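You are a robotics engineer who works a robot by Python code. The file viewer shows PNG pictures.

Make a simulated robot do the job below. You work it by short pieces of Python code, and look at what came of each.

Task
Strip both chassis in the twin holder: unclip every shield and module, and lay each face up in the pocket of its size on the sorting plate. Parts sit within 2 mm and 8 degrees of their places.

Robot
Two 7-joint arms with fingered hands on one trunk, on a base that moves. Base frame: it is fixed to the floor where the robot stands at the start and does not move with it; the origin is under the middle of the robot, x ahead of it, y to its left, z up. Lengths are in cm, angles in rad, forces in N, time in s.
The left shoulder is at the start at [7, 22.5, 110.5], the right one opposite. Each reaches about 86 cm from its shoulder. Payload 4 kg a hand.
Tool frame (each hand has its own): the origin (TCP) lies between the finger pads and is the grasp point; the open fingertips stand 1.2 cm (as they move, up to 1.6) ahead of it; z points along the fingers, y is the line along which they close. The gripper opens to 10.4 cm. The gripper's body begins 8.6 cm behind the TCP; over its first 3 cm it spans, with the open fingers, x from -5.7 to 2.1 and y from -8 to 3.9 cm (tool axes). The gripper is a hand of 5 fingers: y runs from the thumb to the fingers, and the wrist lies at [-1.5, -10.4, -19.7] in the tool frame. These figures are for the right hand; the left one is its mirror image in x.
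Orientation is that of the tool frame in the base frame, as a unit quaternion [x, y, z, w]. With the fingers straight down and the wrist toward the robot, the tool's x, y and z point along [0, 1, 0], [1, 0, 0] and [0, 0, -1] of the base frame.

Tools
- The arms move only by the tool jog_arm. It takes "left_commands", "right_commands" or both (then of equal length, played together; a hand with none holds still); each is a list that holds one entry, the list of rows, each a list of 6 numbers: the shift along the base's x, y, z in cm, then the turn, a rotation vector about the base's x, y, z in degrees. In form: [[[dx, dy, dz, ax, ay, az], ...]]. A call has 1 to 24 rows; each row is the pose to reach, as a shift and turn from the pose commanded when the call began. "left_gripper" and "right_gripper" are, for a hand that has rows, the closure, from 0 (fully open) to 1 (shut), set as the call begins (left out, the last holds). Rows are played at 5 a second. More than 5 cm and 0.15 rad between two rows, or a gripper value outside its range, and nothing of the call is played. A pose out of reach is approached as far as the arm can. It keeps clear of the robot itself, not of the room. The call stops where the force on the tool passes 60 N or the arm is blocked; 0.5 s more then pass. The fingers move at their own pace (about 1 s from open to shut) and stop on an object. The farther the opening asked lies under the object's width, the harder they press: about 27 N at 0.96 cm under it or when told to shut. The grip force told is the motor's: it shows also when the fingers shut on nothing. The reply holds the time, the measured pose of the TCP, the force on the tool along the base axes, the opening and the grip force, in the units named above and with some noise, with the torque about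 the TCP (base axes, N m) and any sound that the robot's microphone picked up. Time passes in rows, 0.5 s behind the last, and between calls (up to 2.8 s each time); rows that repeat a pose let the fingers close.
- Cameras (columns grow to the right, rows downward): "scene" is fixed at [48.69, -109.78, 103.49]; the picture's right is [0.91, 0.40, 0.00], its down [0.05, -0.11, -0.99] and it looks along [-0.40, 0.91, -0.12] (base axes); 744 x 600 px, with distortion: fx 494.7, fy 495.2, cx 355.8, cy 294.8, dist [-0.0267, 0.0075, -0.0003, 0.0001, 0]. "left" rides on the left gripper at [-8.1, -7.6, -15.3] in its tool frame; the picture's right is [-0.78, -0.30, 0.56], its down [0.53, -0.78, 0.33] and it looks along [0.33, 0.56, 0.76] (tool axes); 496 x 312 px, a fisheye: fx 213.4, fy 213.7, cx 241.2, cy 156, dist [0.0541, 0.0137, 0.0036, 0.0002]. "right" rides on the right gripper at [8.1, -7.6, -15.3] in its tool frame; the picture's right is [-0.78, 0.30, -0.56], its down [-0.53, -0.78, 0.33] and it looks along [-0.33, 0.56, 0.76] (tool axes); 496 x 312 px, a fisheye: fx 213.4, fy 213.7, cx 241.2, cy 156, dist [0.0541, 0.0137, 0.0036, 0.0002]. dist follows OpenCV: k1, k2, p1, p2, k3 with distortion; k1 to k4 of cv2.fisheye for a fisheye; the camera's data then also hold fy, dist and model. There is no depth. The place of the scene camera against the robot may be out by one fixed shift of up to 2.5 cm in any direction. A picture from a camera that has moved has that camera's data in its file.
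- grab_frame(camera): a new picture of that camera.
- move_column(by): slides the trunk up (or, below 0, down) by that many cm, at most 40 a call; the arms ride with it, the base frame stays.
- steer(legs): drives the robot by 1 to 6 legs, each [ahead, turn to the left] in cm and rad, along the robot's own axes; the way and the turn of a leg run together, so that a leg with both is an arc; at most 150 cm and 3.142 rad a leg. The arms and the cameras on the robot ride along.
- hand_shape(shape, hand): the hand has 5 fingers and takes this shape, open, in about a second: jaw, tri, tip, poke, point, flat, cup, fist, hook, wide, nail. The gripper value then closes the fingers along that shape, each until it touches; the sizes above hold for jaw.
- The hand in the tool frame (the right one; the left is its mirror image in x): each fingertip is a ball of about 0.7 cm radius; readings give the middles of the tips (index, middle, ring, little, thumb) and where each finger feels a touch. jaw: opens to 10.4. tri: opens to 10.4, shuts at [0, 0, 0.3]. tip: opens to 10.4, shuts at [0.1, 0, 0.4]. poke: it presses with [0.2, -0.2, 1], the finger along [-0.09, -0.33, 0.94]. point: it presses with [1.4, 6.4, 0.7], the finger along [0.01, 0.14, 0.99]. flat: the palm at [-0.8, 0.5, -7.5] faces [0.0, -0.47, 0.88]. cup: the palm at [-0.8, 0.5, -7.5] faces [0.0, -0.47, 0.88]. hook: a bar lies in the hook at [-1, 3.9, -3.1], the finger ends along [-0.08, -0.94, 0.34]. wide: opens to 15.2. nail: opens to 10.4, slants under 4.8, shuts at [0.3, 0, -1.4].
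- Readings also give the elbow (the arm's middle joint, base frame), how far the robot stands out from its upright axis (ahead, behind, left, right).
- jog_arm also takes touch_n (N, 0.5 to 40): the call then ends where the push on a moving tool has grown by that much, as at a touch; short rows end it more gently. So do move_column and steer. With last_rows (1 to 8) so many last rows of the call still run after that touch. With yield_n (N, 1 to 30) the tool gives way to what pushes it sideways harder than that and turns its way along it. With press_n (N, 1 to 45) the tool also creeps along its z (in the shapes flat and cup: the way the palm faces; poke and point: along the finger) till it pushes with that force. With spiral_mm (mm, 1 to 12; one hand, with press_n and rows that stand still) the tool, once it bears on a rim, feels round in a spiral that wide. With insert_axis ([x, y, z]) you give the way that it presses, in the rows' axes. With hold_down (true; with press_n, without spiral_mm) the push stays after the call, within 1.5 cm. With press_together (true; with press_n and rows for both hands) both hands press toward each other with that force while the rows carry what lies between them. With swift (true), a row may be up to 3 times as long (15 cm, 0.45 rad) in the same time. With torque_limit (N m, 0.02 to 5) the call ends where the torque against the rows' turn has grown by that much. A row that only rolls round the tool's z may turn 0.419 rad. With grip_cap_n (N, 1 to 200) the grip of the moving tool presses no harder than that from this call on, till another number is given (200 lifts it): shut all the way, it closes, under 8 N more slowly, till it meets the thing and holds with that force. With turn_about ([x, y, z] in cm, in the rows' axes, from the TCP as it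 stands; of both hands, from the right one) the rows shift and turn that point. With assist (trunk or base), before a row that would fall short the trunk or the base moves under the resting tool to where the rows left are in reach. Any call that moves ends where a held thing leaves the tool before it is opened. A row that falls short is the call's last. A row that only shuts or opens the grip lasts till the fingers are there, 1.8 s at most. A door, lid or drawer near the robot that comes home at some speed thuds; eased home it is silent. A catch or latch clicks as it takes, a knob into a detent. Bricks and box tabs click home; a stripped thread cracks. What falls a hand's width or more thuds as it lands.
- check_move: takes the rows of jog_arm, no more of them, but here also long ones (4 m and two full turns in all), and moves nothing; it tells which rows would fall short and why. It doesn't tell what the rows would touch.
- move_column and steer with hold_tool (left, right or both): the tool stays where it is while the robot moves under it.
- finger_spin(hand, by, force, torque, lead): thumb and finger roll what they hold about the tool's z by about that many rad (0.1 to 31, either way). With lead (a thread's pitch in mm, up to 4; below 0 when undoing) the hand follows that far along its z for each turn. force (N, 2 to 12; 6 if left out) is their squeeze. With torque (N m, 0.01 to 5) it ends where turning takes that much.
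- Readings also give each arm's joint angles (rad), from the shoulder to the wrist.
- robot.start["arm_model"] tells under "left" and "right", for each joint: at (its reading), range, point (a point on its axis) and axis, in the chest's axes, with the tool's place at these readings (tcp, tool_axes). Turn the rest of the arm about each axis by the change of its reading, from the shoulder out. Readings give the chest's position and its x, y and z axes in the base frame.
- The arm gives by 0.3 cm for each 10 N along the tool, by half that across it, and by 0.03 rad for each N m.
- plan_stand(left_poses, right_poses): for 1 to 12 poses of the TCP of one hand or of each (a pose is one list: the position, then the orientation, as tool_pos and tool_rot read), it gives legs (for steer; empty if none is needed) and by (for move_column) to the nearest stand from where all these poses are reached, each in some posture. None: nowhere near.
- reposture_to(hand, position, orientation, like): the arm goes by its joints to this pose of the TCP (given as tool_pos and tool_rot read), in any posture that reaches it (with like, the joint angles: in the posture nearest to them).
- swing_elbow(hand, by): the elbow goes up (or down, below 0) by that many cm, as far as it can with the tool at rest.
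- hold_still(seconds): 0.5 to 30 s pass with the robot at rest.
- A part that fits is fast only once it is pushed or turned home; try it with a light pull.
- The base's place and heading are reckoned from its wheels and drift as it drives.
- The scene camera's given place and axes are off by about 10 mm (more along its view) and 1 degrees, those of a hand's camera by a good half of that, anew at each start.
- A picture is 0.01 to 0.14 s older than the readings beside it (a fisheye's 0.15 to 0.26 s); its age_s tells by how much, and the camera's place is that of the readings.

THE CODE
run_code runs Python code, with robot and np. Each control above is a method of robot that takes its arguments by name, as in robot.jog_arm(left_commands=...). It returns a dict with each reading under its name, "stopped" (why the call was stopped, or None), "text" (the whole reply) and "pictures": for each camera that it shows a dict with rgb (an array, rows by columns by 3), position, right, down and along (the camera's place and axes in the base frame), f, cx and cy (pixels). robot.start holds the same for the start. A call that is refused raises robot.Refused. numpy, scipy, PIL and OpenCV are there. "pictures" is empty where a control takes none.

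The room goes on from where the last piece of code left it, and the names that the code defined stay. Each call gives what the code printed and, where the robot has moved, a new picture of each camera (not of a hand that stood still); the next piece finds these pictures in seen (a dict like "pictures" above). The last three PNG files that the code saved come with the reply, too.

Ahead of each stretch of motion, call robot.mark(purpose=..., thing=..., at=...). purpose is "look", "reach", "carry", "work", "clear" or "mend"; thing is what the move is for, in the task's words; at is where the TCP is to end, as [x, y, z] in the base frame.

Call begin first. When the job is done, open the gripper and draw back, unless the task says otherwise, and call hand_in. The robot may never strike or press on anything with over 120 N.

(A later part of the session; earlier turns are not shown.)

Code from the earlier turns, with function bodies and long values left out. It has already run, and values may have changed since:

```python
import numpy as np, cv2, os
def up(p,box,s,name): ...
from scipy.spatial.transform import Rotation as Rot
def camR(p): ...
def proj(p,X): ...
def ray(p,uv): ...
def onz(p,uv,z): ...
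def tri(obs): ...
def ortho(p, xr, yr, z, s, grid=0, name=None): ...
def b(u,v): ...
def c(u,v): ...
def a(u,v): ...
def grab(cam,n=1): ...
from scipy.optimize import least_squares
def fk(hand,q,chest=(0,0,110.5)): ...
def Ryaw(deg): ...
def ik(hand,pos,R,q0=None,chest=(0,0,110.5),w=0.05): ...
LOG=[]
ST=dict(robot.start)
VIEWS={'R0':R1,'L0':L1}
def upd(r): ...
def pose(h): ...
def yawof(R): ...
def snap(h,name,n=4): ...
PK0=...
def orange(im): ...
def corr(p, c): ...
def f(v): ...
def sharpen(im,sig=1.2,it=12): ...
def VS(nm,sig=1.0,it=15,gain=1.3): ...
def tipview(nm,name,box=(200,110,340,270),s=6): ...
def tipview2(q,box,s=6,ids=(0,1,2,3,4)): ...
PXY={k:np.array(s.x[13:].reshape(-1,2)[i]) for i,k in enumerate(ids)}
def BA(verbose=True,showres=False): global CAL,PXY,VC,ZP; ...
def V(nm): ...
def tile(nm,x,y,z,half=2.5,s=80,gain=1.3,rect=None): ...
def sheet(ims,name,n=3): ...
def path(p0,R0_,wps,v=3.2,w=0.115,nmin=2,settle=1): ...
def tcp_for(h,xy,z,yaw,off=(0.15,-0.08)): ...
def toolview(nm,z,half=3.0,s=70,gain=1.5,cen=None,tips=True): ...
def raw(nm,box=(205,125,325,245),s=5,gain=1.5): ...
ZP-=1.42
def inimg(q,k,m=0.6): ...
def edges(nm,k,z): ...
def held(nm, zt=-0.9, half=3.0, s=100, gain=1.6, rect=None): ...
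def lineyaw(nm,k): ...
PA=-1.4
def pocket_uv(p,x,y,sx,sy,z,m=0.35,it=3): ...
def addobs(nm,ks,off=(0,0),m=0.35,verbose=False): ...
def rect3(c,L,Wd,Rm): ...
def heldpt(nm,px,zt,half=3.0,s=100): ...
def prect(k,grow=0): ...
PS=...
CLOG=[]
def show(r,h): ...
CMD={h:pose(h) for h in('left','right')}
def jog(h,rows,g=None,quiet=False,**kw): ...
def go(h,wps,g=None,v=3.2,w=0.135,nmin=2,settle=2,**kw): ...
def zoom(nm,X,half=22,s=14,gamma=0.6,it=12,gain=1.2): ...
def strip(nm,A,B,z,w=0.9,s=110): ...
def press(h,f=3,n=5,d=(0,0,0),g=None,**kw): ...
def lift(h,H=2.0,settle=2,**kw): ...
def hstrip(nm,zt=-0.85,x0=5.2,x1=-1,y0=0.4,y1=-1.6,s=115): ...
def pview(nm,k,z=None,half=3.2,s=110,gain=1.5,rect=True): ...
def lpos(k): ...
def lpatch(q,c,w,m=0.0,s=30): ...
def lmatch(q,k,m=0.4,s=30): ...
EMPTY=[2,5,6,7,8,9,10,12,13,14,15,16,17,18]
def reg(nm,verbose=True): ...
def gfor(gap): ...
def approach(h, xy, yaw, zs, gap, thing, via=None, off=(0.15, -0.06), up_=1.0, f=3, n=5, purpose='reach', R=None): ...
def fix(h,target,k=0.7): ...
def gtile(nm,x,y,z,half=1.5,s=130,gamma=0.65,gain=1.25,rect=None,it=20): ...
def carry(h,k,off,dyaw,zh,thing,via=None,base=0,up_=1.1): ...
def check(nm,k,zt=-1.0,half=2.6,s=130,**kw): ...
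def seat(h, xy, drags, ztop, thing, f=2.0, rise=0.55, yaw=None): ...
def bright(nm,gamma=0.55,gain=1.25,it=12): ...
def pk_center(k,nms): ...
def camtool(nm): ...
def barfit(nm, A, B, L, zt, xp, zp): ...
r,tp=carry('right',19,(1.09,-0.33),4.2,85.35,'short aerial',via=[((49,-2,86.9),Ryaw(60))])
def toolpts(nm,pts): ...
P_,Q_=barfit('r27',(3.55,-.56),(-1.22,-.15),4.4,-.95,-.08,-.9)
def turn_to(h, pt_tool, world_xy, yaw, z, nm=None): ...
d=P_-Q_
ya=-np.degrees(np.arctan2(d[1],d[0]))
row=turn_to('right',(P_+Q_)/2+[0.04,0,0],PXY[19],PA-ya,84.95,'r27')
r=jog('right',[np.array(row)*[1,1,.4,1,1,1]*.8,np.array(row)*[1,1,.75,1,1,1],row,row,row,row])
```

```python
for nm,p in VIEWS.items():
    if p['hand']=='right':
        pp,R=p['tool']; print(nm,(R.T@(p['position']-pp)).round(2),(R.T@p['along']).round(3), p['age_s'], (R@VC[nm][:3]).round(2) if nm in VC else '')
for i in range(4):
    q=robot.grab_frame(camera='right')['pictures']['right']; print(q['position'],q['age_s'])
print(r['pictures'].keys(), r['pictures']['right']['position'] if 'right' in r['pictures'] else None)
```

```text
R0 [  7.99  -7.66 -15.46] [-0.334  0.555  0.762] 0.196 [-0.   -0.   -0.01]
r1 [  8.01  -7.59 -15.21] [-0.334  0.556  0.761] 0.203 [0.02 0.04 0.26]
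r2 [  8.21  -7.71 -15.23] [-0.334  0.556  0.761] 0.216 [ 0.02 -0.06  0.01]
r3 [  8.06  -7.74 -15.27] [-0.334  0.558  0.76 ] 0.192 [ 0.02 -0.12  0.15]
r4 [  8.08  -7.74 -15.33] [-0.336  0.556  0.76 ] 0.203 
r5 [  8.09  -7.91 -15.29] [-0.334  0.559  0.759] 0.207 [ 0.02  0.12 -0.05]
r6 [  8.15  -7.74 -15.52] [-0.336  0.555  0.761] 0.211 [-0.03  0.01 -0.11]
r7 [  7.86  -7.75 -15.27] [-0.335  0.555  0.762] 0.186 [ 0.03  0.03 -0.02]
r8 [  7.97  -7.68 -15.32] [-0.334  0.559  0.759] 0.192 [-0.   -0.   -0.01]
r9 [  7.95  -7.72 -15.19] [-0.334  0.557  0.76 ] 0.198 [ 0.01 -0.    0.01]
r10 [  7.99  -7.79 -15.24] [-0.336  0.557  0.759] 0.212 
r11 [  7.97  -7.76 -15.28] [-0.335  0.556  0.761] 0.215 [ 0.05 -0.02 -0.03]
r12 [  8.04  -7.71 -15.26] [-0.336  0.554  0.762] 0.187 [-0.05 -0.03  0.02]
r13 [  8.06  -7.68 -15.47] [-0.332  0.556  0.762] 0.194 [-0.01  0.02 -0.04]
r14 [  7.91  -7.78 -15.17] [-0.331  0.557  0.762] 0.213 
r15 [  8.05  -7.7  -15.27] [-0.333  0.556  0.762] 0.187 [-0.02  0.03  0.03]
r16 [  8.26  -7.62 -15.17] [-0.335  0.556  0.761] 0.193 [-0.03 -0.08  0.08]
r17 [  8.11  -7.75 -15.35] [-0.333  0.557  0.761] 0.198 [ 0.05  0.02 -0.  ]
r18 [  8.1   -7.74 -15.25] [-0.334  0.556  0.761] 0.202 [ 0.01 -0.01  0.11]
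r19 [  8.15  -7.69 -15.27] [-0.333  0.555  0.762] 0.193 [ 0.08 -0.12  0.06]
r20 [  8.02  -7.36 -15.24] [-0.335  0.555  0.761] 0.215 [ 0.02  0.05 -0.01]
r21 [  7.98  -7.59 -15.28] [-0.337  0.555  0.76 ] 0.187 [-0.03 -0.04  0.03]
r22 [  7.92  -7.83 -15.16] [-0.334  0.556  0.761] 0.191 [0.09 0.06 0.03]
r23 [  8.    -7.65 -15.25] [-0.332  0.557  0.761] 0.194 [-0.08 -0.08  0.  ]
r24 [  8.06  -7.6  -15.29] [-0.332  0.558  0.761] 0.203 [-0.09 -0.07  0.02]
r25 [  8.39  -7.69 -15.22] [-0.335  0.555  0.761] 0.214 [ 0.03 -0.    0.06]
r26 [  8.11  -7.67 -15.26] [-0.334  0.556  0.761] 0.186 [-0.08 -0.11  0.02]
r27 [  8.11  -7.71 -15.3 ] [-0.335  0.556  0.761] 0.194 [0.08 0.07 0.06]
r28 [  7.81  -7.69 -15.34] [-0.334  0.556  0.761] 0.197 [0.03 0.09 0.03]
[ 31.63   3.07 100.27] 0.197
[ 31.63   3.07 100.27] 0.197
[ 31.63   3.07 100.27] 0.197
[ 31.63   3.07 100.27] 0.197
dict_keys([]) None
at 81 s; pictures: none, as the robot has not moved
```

```python
rv=[p for p in VIEWS.values() if p['hand']=='right']
TC={'right':(np.mean([p['tool'][1].T@(p['position']-p['tool'][0]) for p in rv],0), Rot.from_matrix([p['tool'][1].T@camR(p).T for p in rv]).mean().as_matrix())}
M=np.diag([-1,1,1.]); t_,R_=TC['right']; TC['left']=(M@t_, M@R_@np.diag([-1,1,1.]))
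print(TC)
def TP(nm):
    p=VIEWS[nm]; t,Rc=TC[p['hand']]; v=VC.get(nm,np.zeros(6))
    Rcam=Rot.from_rotvec(v[3:]).as_matrix()@camR(p); R=Rcam.T@Rc.T
    return np.array(p['position'])+p['tool'][1]@v[:3]-R@t, R
def camtool(nm):
    pp,R=TP(nm); return R.T@(V(nm)['position']-pp)
def toolpts(nm,pts):
    pp,R=TP(nm); return [(pp+R@np.array(x)).round(2) for x in pts]
def held(nm,zt=-0.9,half=3.0,s=100,gain=1.6,rect=None,gamma=0.75):
    q=V(nm); q['rgb']=(np.clip((sharpen(q['rgb'],1.0,18)/255.)**gamma*gain*.85,0,1)*255).astype(np.uint8)
    pp,R=TP(nm); n=int(2*half*s); t=half-(np.arange(n)+.5)/s
    Y,X=np.meshgrid(t,t,indexing='ij')
    uv=proj(q,pp+np.stack([X,Y,np.full_like(X,zt)],-1)@R.T).astype(np.float32)
    im=cv2.remap(q['rgb'],uv[...,0],uv[...,1],cv2.INTER_CUBIC)
    for g in range(-int(half),int(half)+1):
        c=int((half-g)*s); cv2.line(im,(c,0),(c,10),(255,255,0),1); cv2.putText(im,str(g),(c-5,24),0,.45,(255,255,0),1); cv2.line(im,(0,c),(10,c),(255,255,0),1); cv2.putText(im,str(g),(12,c+4),0,.45,(255,255,0),1)
    cv2.putText(im,'%s zt%.2f'%(nm,zt),(n//2-50,n-8),0,0.45,(0,255,255),1)
    for rc in (rect or []):
        cx,cy,L,Wd,a=rc; u=np.array([np.cos(np.radians(a)),-np.sin(np.radians(a))]); v=np.array([-u[1],u[0]])
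        pts=[np.array([cx,cy])+i*L/2*u+j*Wd/2*v for i,j in((1,1),(1,-1),(-1,-1),(-1,1))]
        cv2.polylines(im,[np.array([[(half-w[0])*s*16,(half-w[1])*s*16] for w in pts]).astype(np.int32)],True,(0,255,0),1,cv2.LINE_AA,4)
    return im
def snap(h,name,n=8,rg=True):
    p=grab(h,n); p['tool']=pose(h); p['tips']=np.array(ST[h+'_fingertips']); p['hand']=h; p['w']=ST[h+'_gripper_width']; p['q']=ST[h+'_joint angles']; p['cmd']=CMD[h]; VIEWS[name]=p
    if rg: reg(name,False)
    pp,R=TP(name); print(name,'true',pp.round(2),'yaw %.1f'%yawof(R),'zax',R[:2,2].round(3),'true-cmd',(pp-CMD[h][0]).round(2),'reg' if name in VC else 'NO REG')
    return p
for nm in('r21','r22','r23','r24','r25','r26','r27','r28'): print(nm,TP(nm)[0].round(2),VIEWS[nm]['tool'][0])
print(CMD['right'][0],yawof(CMD['right'][1]),yawof(TP('r28')[1]))
sheet([held(n,-.95,4,60,1.4) for n in('r26','r27','r28')],'a.png',3)
```

```text
{'right': (array([  8.04883845,  -7.69818465, -15.28093356]), array([[-0.77597476, -0.53495674, -0.33419225],
       [ 0.29585456, -0.77660721,  0.5561936 ],
       [-0.55707563,  0.3327199 ,  0.76089698]])), 'left': (array([ -8.04883845,  -7.69818465, -15.28093356]), array([[-0.77597476,  0.53495674,  0.33419225],
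       [-0.29585456, -0.77660721,  0.5561936 ],
       [ 0.55707563,  0.3327199 ,  0.76089698]]))}
r21 [46.88  6.46 84.55] [46.82  6.63 84.49]
r22 [46.93  6.39 84.23] [46.95  6.43 84.31]
r23 [46.94  6.45 84.19] [46.95  6.54 84.23]
r24 [46.96  6.61 84.3 ] [46.93  6.65 84.27]
r25 [51.68 -0.98 84.24] [51.97 -1.06 84.24]
r26 [51.68 -1.02 86.1 ] [51.82 -0.95 86.11]
r27 [39.87 -4.68 85.57] [39.81 -4.8  85.49]
r28 [39.76 -4.53 85.04] [39.72 -4.37 84.95]
[39.63732408 -4.59688291 84.81      ] 2.684292528915094 2.8709259551666513
at 81 s; pictures: a.png
```

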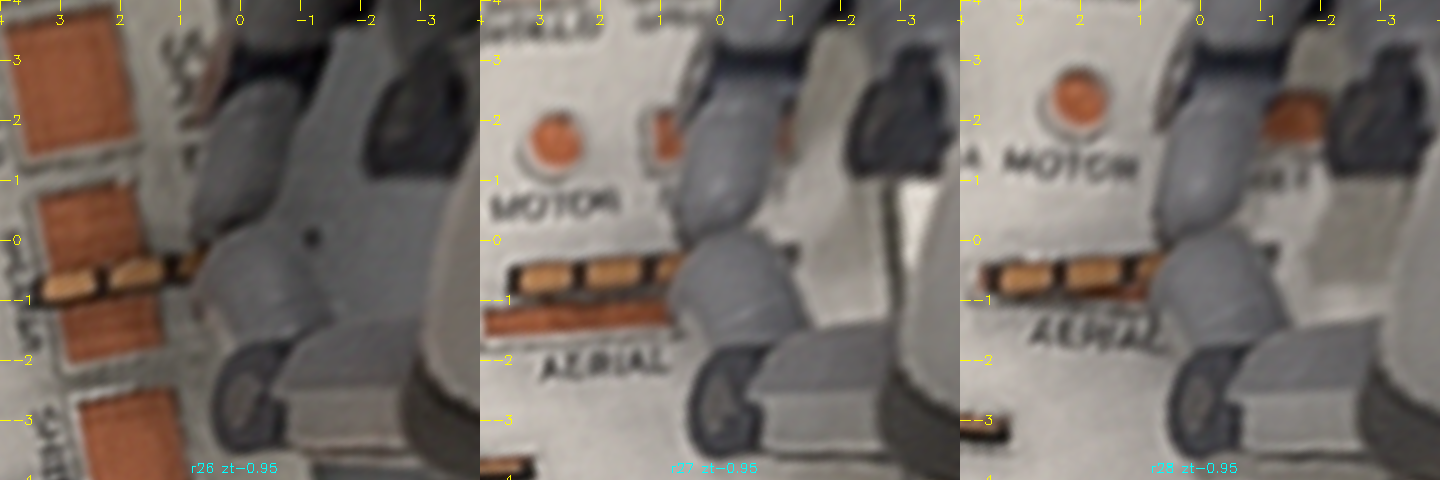

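```python
r=jog('right',[[.0,-.15,0,0,0,-1.8],[0,-.15,-.25,0,0,-1.8],[0,-.15,-.45,0,0,-1.8],[0,-.15,-.6,0,0,-1.8],[0,-.15,-.6,0,0,-1.8],[0,-.15,-.6,0,0,-1.8]])
snap('right','r29',10)
sheet([held('r29',-.95,4,90,1.4),gtile('r29',*PXY[19],85.1,3,120,rect=[prect(19)])],'a.png',2)
```

```text
t 82.2  pos [39.86 -4.64 84.53] yaw 1.3 zax [ 0.004 -0.001] F [-0.6, 0.1, 0.2] Fm [0.11, 0.44, 0.19] w 0.0 gf 3.7 tips [0.44, 0.51, -1.24] [0.29, -0.92, -1.56]
   touch [[0.13, 0.17, -0.74], None, None, None, [0.06, -0.37, -0.81]] world [[40.02, -4.51, 85.27], [39.49, -4.59, 85.34]]
   err [0.22 0.11 0.32] [-0.001 -0.004  0.007]
r29 true [39.76 -4.62 84.47] yaw 1.3 zax [ 0.001 -0.001] true-cmd [0.12 0.13 0.26] reg
at 82 s; pictures: scene, right, a.png
```

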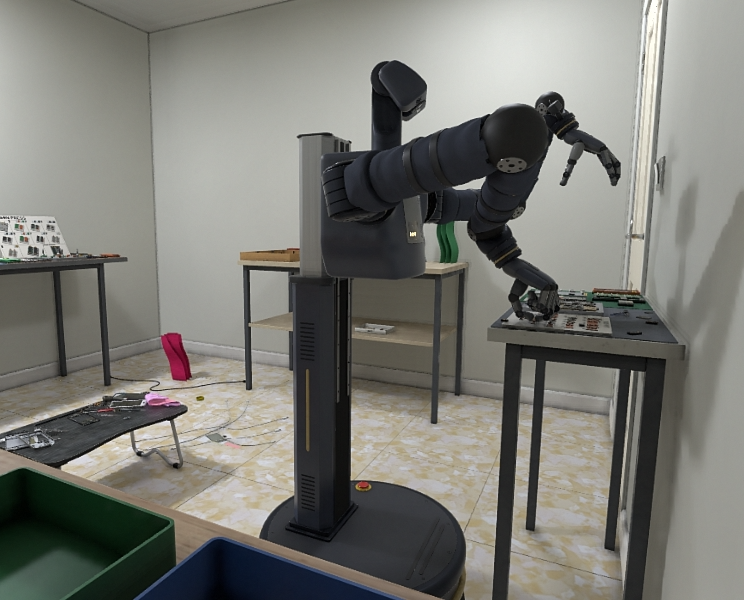

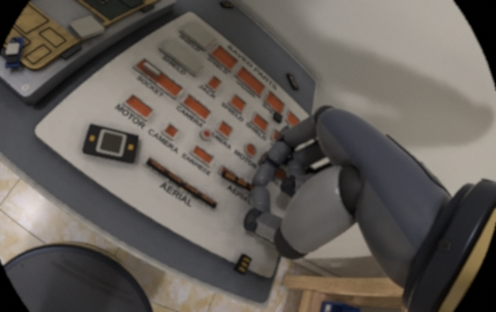

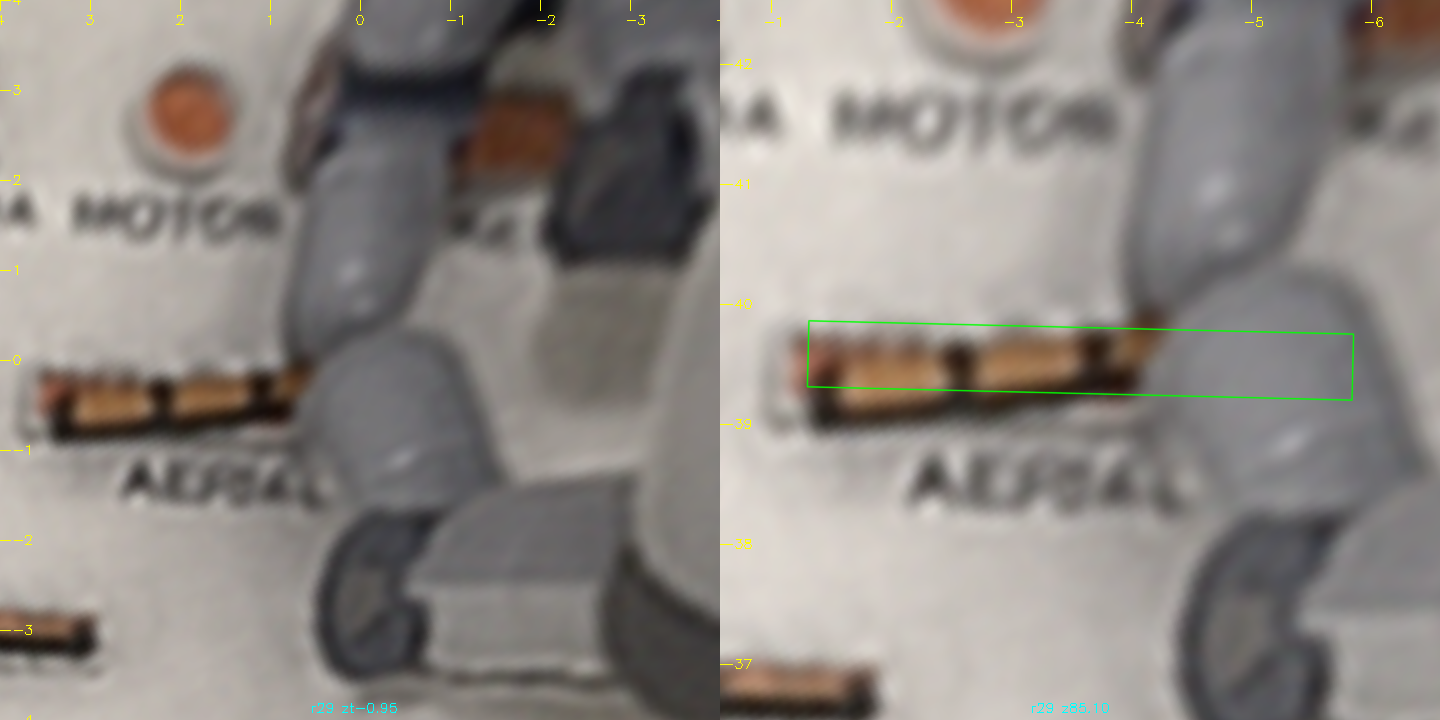

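```python
r=jog('right',[[-.03,0,0,0,0,-3],[-.07,0,0,0,0,-5.5],[-.08,0,-.05,0,0,-7],[-.08,0,-.1,0,0,-7],[-.08,0,-.1,0,0,-7],[-.08,0,-.1,0,0,-7]])
snap('right','r30',10)
sheet([held('r30',-.95,4,90,1.4),gtile('r30',*PXY[19],85.1,3,120,rect=[prect(19)])],'a.png',2)
```

```text
t 83.5  pos [39.69 -4.8  84.27] yaw -5.9 zax [ 0.001 -0.001] F [-0.1, -0.3, -0.6] Fm [-0.39, -0.34, 0.1] w 0.0 gf 4.1 tips [0.42, 0.53, -1.29] [0.28, -0.99, -1.37]
   touch [[0.06, 0.1, -0.8], None, None, None, [0.16, -0.56, -0.74]] world [[39.79, -4.75, 85.07], [39.15, -4.58, 85.01]]
   err [ 0.13 -0.05  0.16] [-0.001 -0.001  0.004]
r30 true [39.71 -4.65 84.36] yaw -5.9 zax [-0.    -0.001] true-cmd [0.15 0.1  0.25] reg
at 84 s; pictures: scene, right, a.png
```

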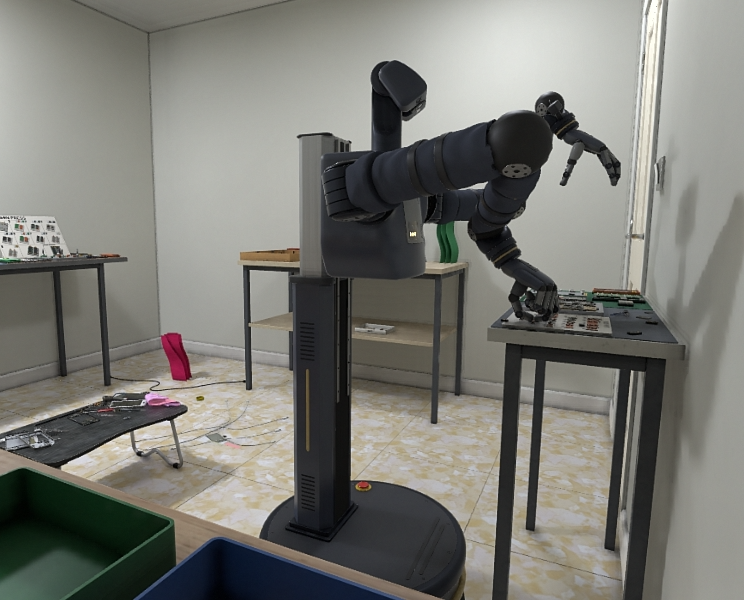

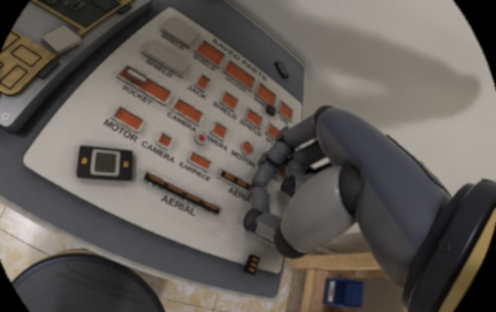

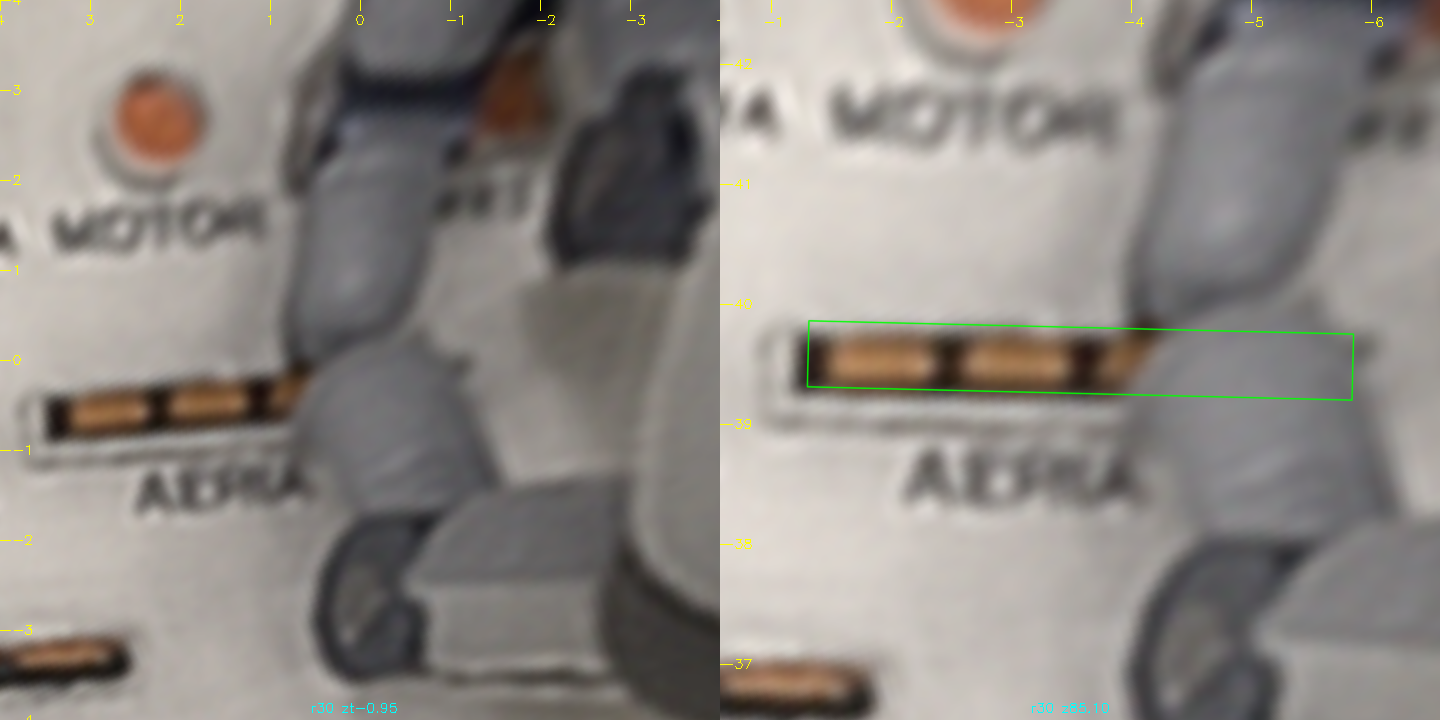

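```python
EMPTY.remove(19)
r=jog('right',[[.02,0,-.1,0,0,0]]*2,quiet=True)
robot.mark(purpose='clear',thing='short aerial',at=[39.7,-4.65,85])
r=jog('right',[[0,0,0,0,0,0]]*2,g=gfor(1.3))
snap('right','r31',10)
sheet([gtile('r31',*PXY[19],85.1,3,120),gtile('r31',*PXY[19],85.1,3,120,rect=[prect(19)])],'a.png',2)
sheet([gtile(n,34,-5.9,85.2,1.3,140) for n in('r2','r5','r18','r27')]+[gtile(n,36.3,6,85.1,2.3,79.2)[:364,:364] for n in('r2','r18','r27','r28')],'b.png',4)
```

```text
t 85.5  pos [39.68 -4.76 84.21] yaw -5.9 zax [ 0.001 -0.001] F [0.6, -0.1, 0.4] Fm [0.38, -0.09, 0.61] w 1.26 gf 0.0 tips [0.25, 1.36, -1.48] [0.34, -1.39, -1.51]
   err [ 0.1  -0.01  0.2 ] [-0.001 -0.001  0.004]
r31 true [39.7  -4.63 84.26] yaw -5.9 zax [-0.002 -0.001] true-cmd [0.12 0.11 0.25] reg
at 86 s; pictures: scene, right, a.png, b.png
```

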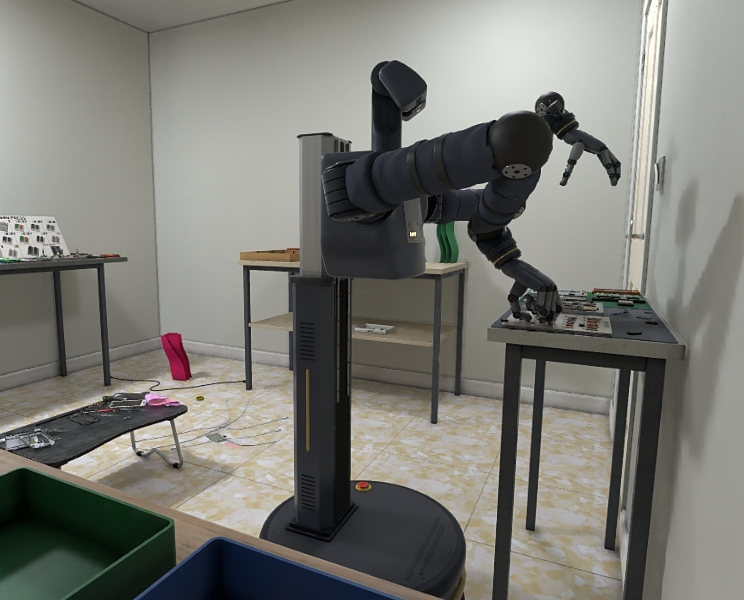

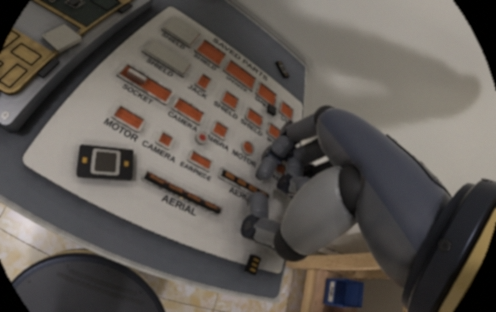

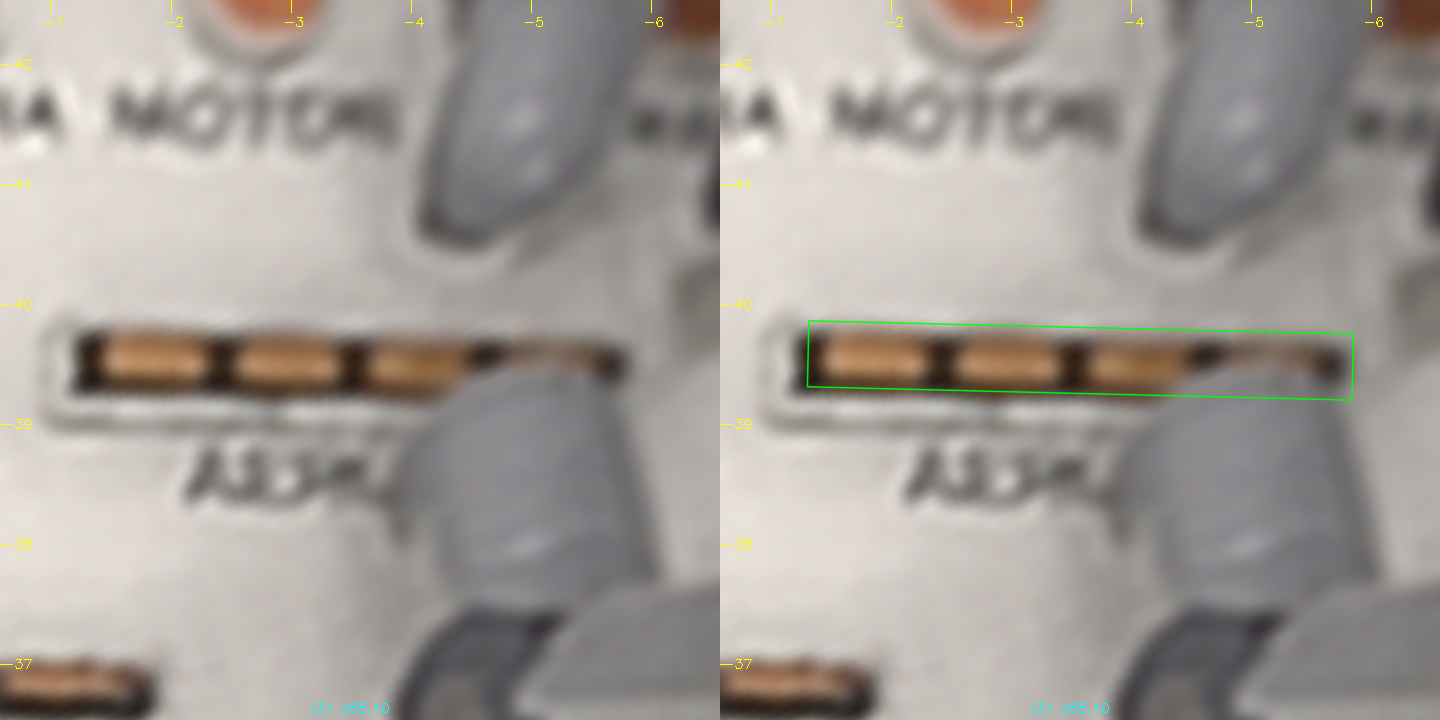

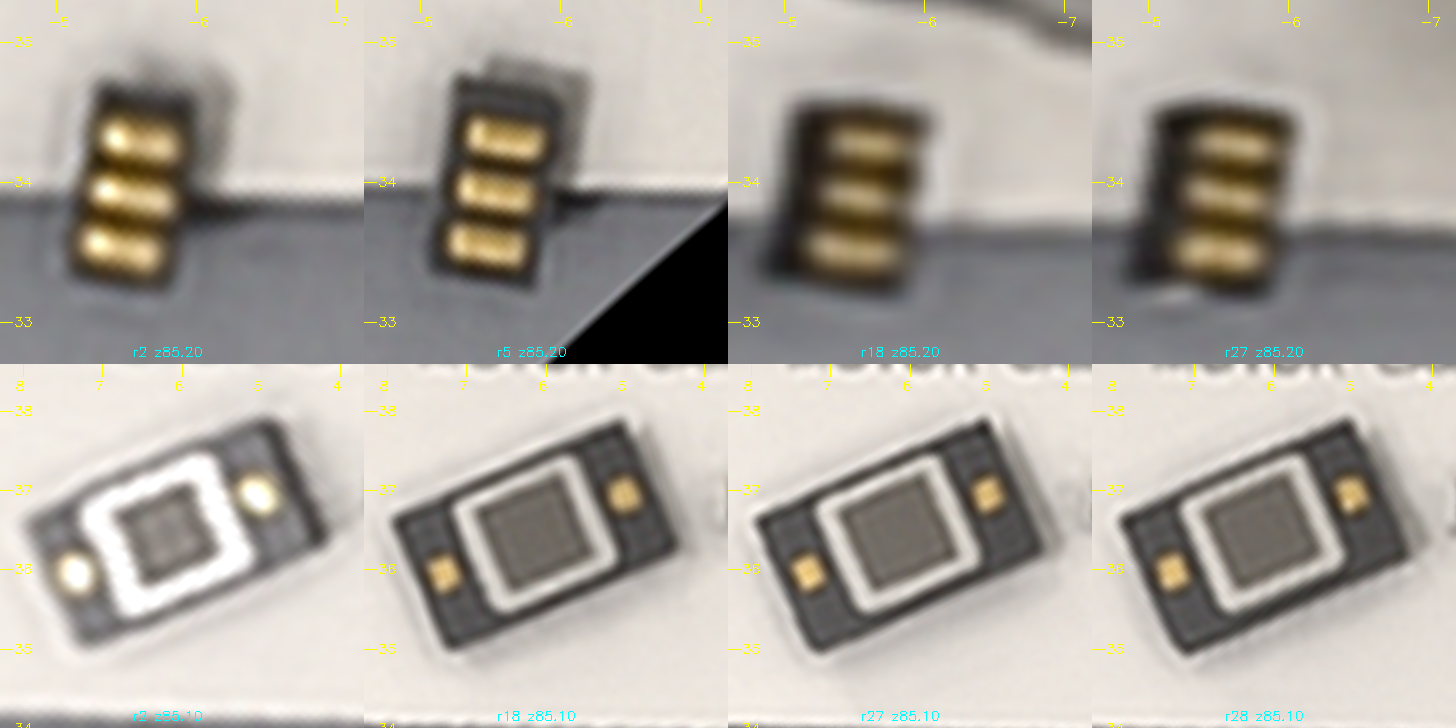

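```python
import matplotlib; matplotlib.use('Agg'); import matplotlib.pyplot as plt
def xprof(nm,k,ys,z,w=0.9,raw_=True):
    q=V(nm); u=np.array([np.cos(np.radians(PA)),np.sin(np.radians(PA))]); v=np.array([-u[1],u[0]]); t=np.linspace(-w,w,181)
    X=PXY[k]+t[:,None,None]*u+np.array(ys)[None,:,None]*v; uv=proj(q,np.concatenate([X,np.full(X.shape[:2]+(1,),z)],-1)).astype(np.float32)
    im=q['rgb'] if raw_ else sharpen(q['rgb'],1.0,30)
    pr=cv2.remap(im.astype(np.float32),uv[...,0],uv[...,1],cv2.INTER_CUBIC).mean(1); return t,pr,(PXY[k]-q['position'][:2])@u/(q['position'][2]-z)
fig,ax=plt.subplots(2,4,figsize=(16,8)); ys=np.concatenate([np.linspace(c-.3,c+.3,9) for c in(2.05,.72,-.6)])
for a,nm in zip(ax.ravel(),('r25','r26','r19','r20','r18','r27','r28','r31')):
    t,pr,tn=xprof(nm,20,ys,84.92,raw_=False); pr/=pr[-25:].mean(0)
    a.plot(t,pr[:,0],'r',t,pr[:,2],'b'); a.set_title('%s tan %.2f'%(nm,tn)); a.axvline(-.25,c='k');a.axvline(.25,c='k'); a.set_ylim(0,1.2); a.grid(); a.set_xticks(np.arange(-.8,.81,.2))
plt.tight_layout(); plt.savefig('a.png',dpi=80); plt.close()
```

```text
Traceback (most recent call last):
  File "code62", line 2, in <module>
    import matplotlib; matplotlib.use('Agg'); import matplotlib.pyplot as plt
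    ^^^^^^^^^^^^^^^^^
ModuleNotFoundError: No module named 'matplotlib'
at 86 s; pictures: none, as the robot has not moved
```

```python
def xprof(nm,k,ys,z,w=0.9,it=25,axis=0):
    q=V(nm); u=np.array([np.cos(np.radians(PA)),np.sin(np.radians(PA))]); v=np.array([-u[1],u[0]]); t=np.linspace(-w,w,int(w*200)+1)
    if axis: u,v=v,u
    X=PXY[k]+t[:,None,None]*u+np.array(ys)[None,:,None]*v; uv=proj(q,np.concatenate([X,np.full(X.shape[:2]+(1,),z)],-1)).astype(np.float32)
    im=sharpen(q['rgb'],1.0,it)
    pr=cv2.remap(im.astype(np.float32),uv[...,0],uv[...,1],cv2.INTER_CUBIC).mean(1); return t,pr,(PXY[k]-q['position'][:2])@u/(q['position'][2]-z)
for k,cs,nms in((20,(2.05,.72,-.6),('r25','r26','r19','r20','r18','r27','r28','r30','r31','r17')),(19,(1.65,.55),('r30','r31'))):
  ys=np.concatenate([np.linspace(c-.3,c+.3,9) for c in cs])
  for nm in nms:
    t,pr,tn=xprof(nm,k,ys,84.92); b=pr[:,2]/pr[-40:-20,2].mean(); c=pr[:,0]-pr[:,2]; c=np.clip(c-c.max()*.5,0,None); ii=np.where((b<0.58)&(abs(t)<.5))[0]; jj=np.where(c>0)[0]
    print(k,nm,'tan %.2f'%tn,'dark %.2f %.2f'%(t[ii[0]],t[ii[-1]]),'copper %.2f %.2f mid %.2f'%(t[jj[0]],t[jj[-1]],(c*t).sum()/c.sum()))
sheet([gtile(n,*PXY[20],84.92,3.0,130)[260:520] for n in('r25','r26','r19','r20','r18','r27','r28','r31')],'a.png',2)
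```

```text
20 r25 tan -0.40 dark -0.35 0.21 copper -0.20 0.08 mid -0.06
20 r26 tan -0.35 dark -0.35 0.21 copper -0.20 0.10 mid -0.06
20 r19 tan -0.28 dark -0.38 0.19 copper -0.21 0.08 mid -0.07
20 r20 tan -0.25 dark -0.38 0.20 copper -0.21 0.09 mid -0.07
20 r18 tan 0.23 dark -0.35 0.21 copper -0.10 0.22 mid 0.05
20 r27 tan 0.30 dark -0.35 0.21 copper -0.09 0.20 mid 0.05
20 r28 tan 0.40 dark -0.32 0.23 copper -0.06 0.21 mid 0.06
20 r30 tan 0.33 dark -0.34 0.21 copper -0.08 0.20 mid 0.05
20 r31 tan 0.33 dark -0.37 0.22 copper -0.08 0.19 mid 0.05
20 r17 tan 0.58 dark -0.30 0.22 copper -0.06 0.86 mid 0.09
19 r30 tan 0.54 dark -0.27 0.31 copper -0.12 0.24 mid 0.05
19 r31 tan 0.54 dark -0.27 0.32 copper -0.10 0.26 mid 0.07
at 86 s; pictures: a.png
```

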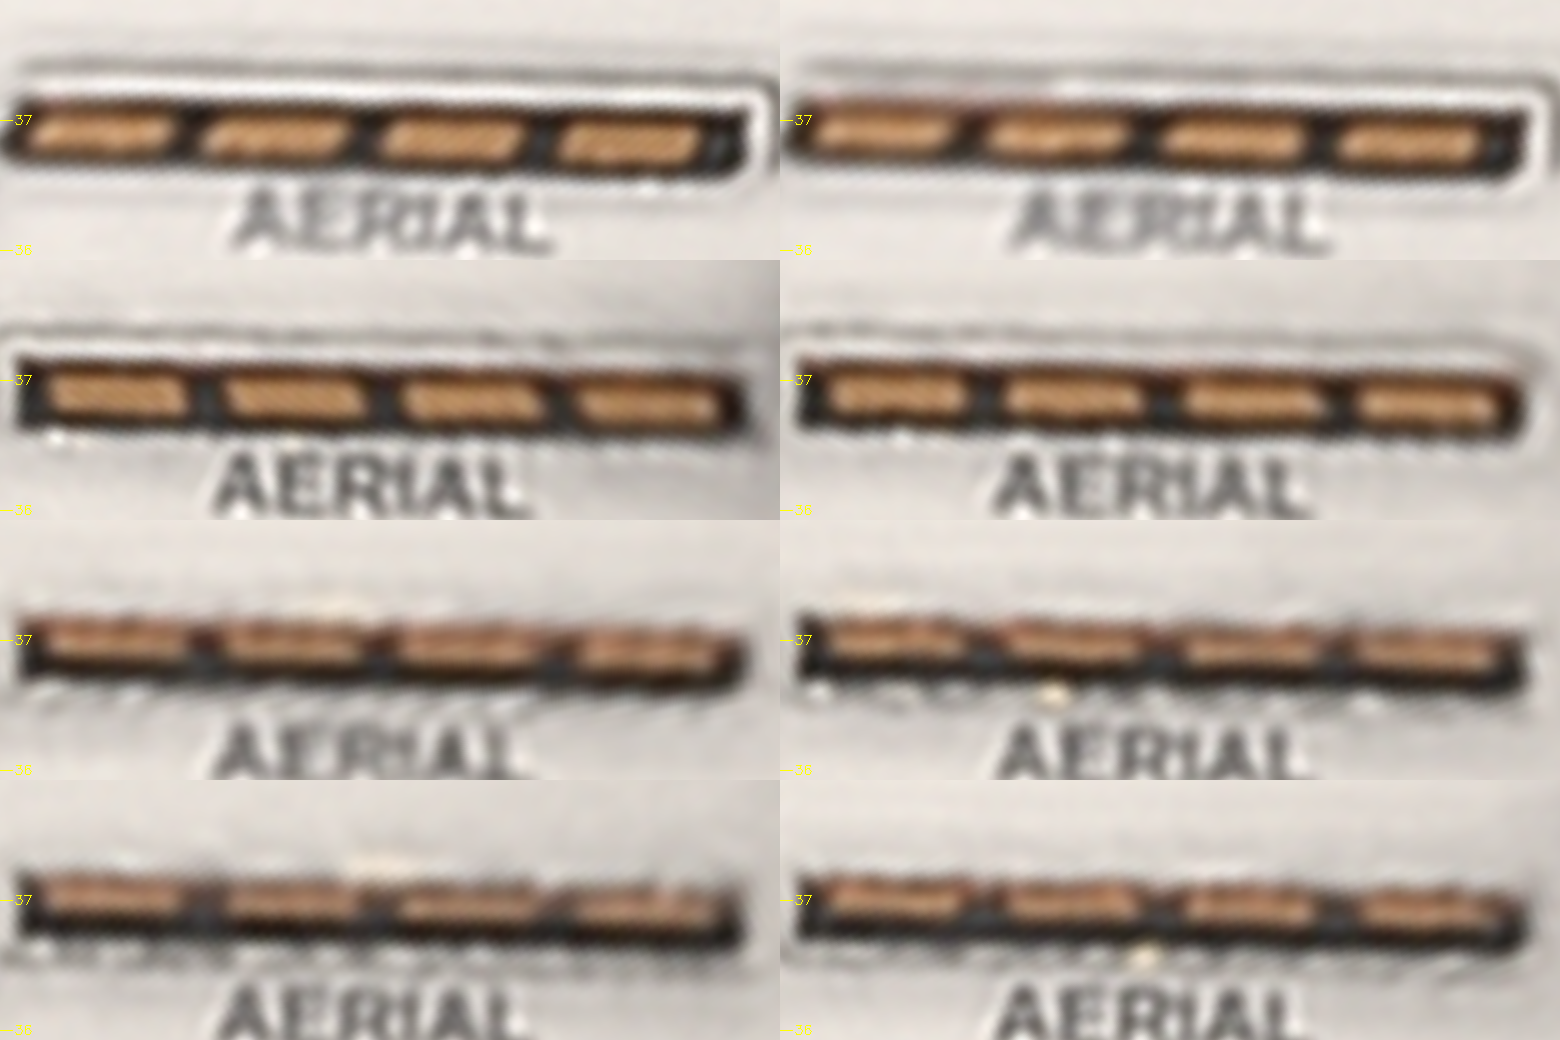

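```python
def rebase(nm,k=0.85,z=True):
    h=VIEWS[nm]['hand']; pp,R=TP(nm); p,Rc=CMD[h]; d=(pp-p)*k
    if not z: d[2]=0
    CMD[h]=(p+d,Rot.from_rotvec(0.5*Rot.from_matrix(R@Rc.T).as_rotvec()).as_matrix()@Rc)
def show(r,h):
    p,R=pose(h); t=r.get(h+'_touch'); ft=r[h+'_fingertips']
    print('t',r.get('time_s'),('STOP: %s'%r['stopped']) if r['stopped'] else '','pos',p,'F',r.get(h+'_mean force',r.get(h+'_wrist_force')),'w',r.get(h+'_gripper_width'),'gf',r.get(h+'_gripper_force'),'tips',ft[0],ft[4])
    if t: print('   touch',[(i,x) for i,x in enumerate(t) if x is not None],'world',[(p+R@np.array(x)).round(2).tolist() for x in t if x is not None])
    ex={k:v for k,v in r.items() if k not in robot.start and 'mean force' not in k and 'joints allow' not in k and k!=h+'_touch'}
    if ex: print('   ',ex)
def jog(h,rows,g=None,quiet=False,**kw):
    a={h+'_commands':[[[float(x) for x in r] for r in rows]]}
    if g is not None: a[h+'_gripper']=float(g)
    r=upd(robot.jog_arm(**a,**kw)); CLOG.append((h,rows,g,kw,LOG[-1]))
    p,R=CMD[h]; l=np.array(rows[-1],float); p=p+l[:3]; R=Rot.from_rotvec(np.radians(l[3:])).as_matrix()@R
    mp,mR=pose(h)
    if r['stopped']: p,R=mp.copy(),mR
    elif 'press_n' in kw:
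        z=R[:,2] if 'insert_axis' not in kw else np.array(kw['insert_axis'],float)
        F=np.array(r.get(h+'_mean force',r[h+'_wrist_force']))
        p=p+z*((mp-p)@z+(0.03*kw['press_n'] if -F@z>0.8 else 0))
    CMD[h]=(p,R)
    if np.linalg.norm(mp-p)>0.6: print('!! off command by',(mp-p).round(2))
    if not quiet or r['stopped']: show(r,h)
    return r
rebase('r31',1.0)
p,R=CMD['right']
robot.mark(purpose='work',thing='long aerial',at=[37,0.45,84.4])
tp=np.r_[36.8,0.8,85.15-.68+.15]-Ryaw(-1.4)@np.array([0.35,-0.15,0])
r=go('right',[(p+[0,0,.9],R,.8),(tp+[0,0,.7],Ryaw(-1.4)),(tp,Ryaw(-1.4),.5)],settle=0,quiet=True)
r=jog('right',[[0,0,0,0,0,0]]*1,g=1.0,quiet=True)
r=jog('right',[[x,0,0,0,0,0] for x in(0,0,0,0,.08,.16,.24,.24,.24)],press_n=1.5)
snap('right','r32')
sheet([gtile('r32',*PXY[20],84.92,3.0,130)[160:620]],'a.png',1)
```

```text
t 90.4  pos [37.24  0.4  84.33] F [1.06, 0.13, 1.66] w 0.01 gf 3.7 tips [0.4, 0.37, -1.45] [0.21, -0.66, -1.49]
r32 true [37.27  0.46 84.43] yaw -1.4 zax [-0.001  0.001] true-cmd [0.08 0.02 0.15] reg
at 91 s; pictures: scene, right, a.png
```

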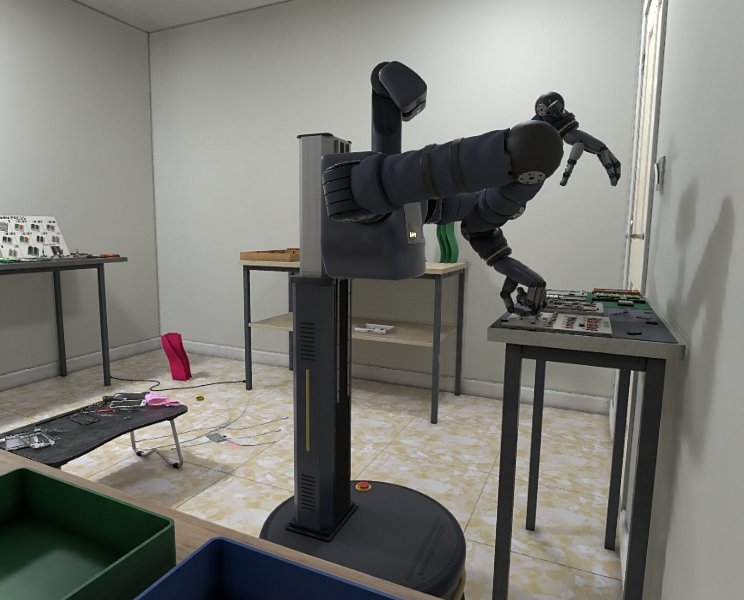

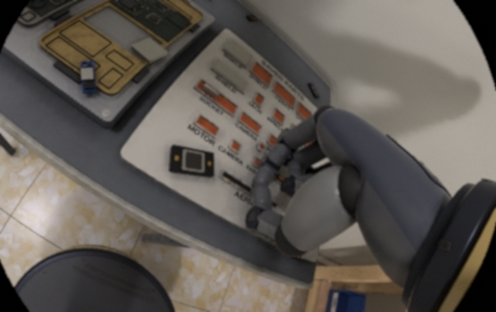

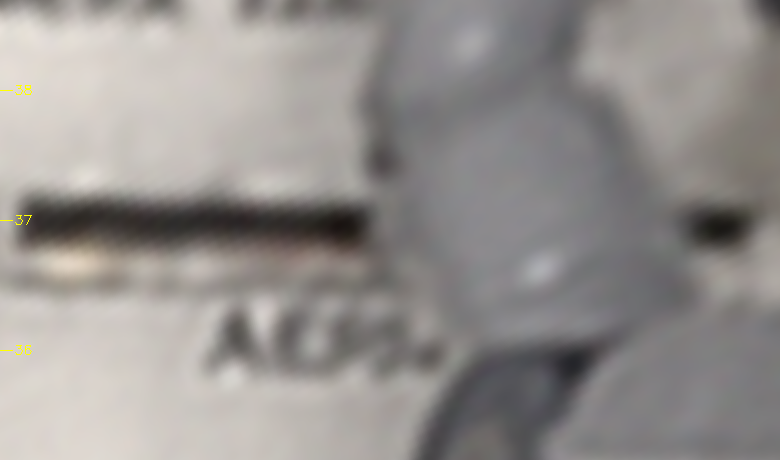

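```python
robot.mark(purpose='mend',thing='long aerial',at=[36.9,0.45,84.4])
r=jog('right',[[-x,0,0,0,0,0] for x in(.1,.2,.3,.38,.38,.38,.38)],press_n=1.5)
snap('right','r33')
sheet([gtile('r33',*PXY[20],84.92,3.0,130)[160:620]],'a.png',1)
```

```text
t 92.1  pos [36.85  0.43 84.37] F [0.51, -0.3, 0.63] w 0.01 gf 4.2 tips [0.4, 0.37, -1.45] [0.21, -0.66, -1.49]
r33 true [36.91  0.45 84.35] yaw -1.3 zax [0.001 0.001] true-cmd [ 0.11  0.   -0.02] reg
at 92 s; pictures: scene, right, a.png
```

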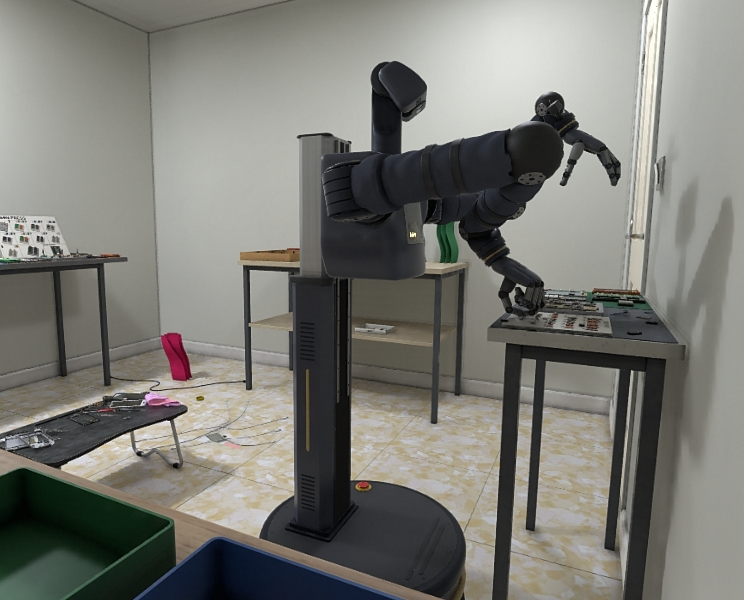

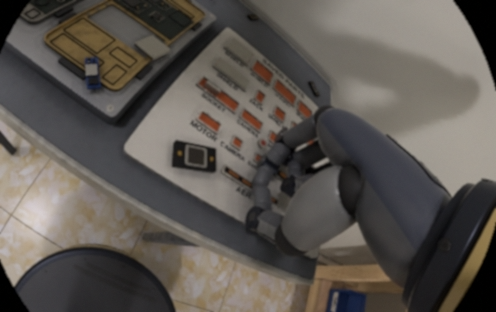

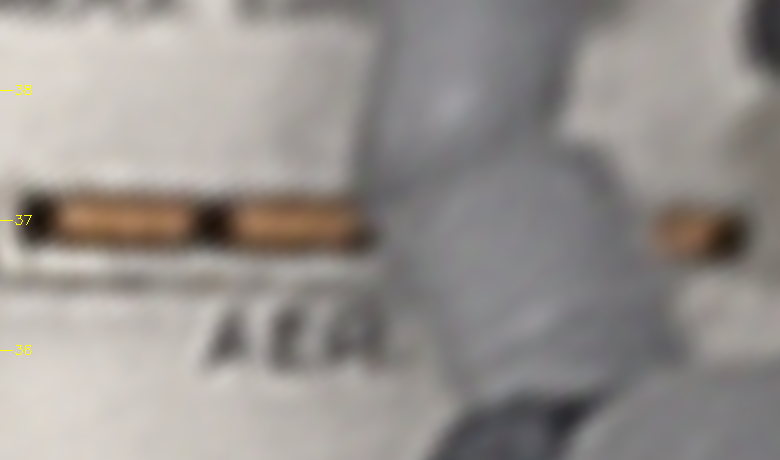

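```python
rebase('r33',0.8,z=False)
PXY[3]=pk_center(3,['r27','r28','r29','r30']); PXY[11]=np.array([43.1,6.8]); EMPTY+= [3]
def approach(h,xy,yaw,zs,gap,thing,via=None,off=(0.12,-0.1),up_=1.0,purpose='reach',dz=0.2,settle=0):
    tp,tR=tcp_for(h,xy,zs-0.68+dz,yaw,off=off)
    robot.mark(purpose=purpose,thing=thing,at=[float(x) for x in tp-[0,0,dz]])
    return go(h,(via or [])+[(tp+[0,0,up_],tR),(tp,tR,0.6)],g=gfor(gap),settle=settle,quiet=True)
def upvia(h,dz=1.0): p,R=CMD[h]; return (p+[0,0,dz],R,0.9)
def shut(h,f=2.5,cap=4):
    r=press(h,f,3,g=1.0,grip_cap_n=cap); t=r.get(h+'_touch'); return bool(t and t[0] and t[4])
r=approach('right',(36.43,6.12),24.1,84.79,2.7,'large speaker',via=[upvia('right',1.1)])
r=press('right',2.5,5)
snap('right','r34')
sheet([held('r34',-1.0,3,110,1.4)],'a.png',1)
```

```text
3 r27 [50.56 -0.04] size 1.74 3.22 edge mid [ 0.01 -0.15]
3 r28 [50.56 -0.04] size 1.70 3.22 edge mid [ 0.02 -0.13]
3 r29 [50.56 -0.03] size 1.70 3.24 edge mid [ 0.02 -0.14]
3 r30 [50.57 -0.03] size 1.71 3.22 edge mid [ 0.01 -0.13]
t 95.4  pos [36.46  6.06 84.03] F [0.32, 0.07, 1.14] w 2.44 gf 0.1 tips [0.31, 1.92, -1.4] [0.19, -2.01, -1.44]
   touch [(0, [0.6, 1.52, -0.65]), (4, [0.07, -1.97, -0.7])] world [[37.6, 7.22, 84.69], [34.63, 5.32, 84.71]]
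reg: too few {'L19': [-0.14, 0.13]}
r34 true [36.57  6.04 83.86] yaw 24.1 zax [0.006 0.002] true-cmd [ 0.   -0.01 -0.09] NO REG
at 95 s; pictures: scene, right, a.png
```

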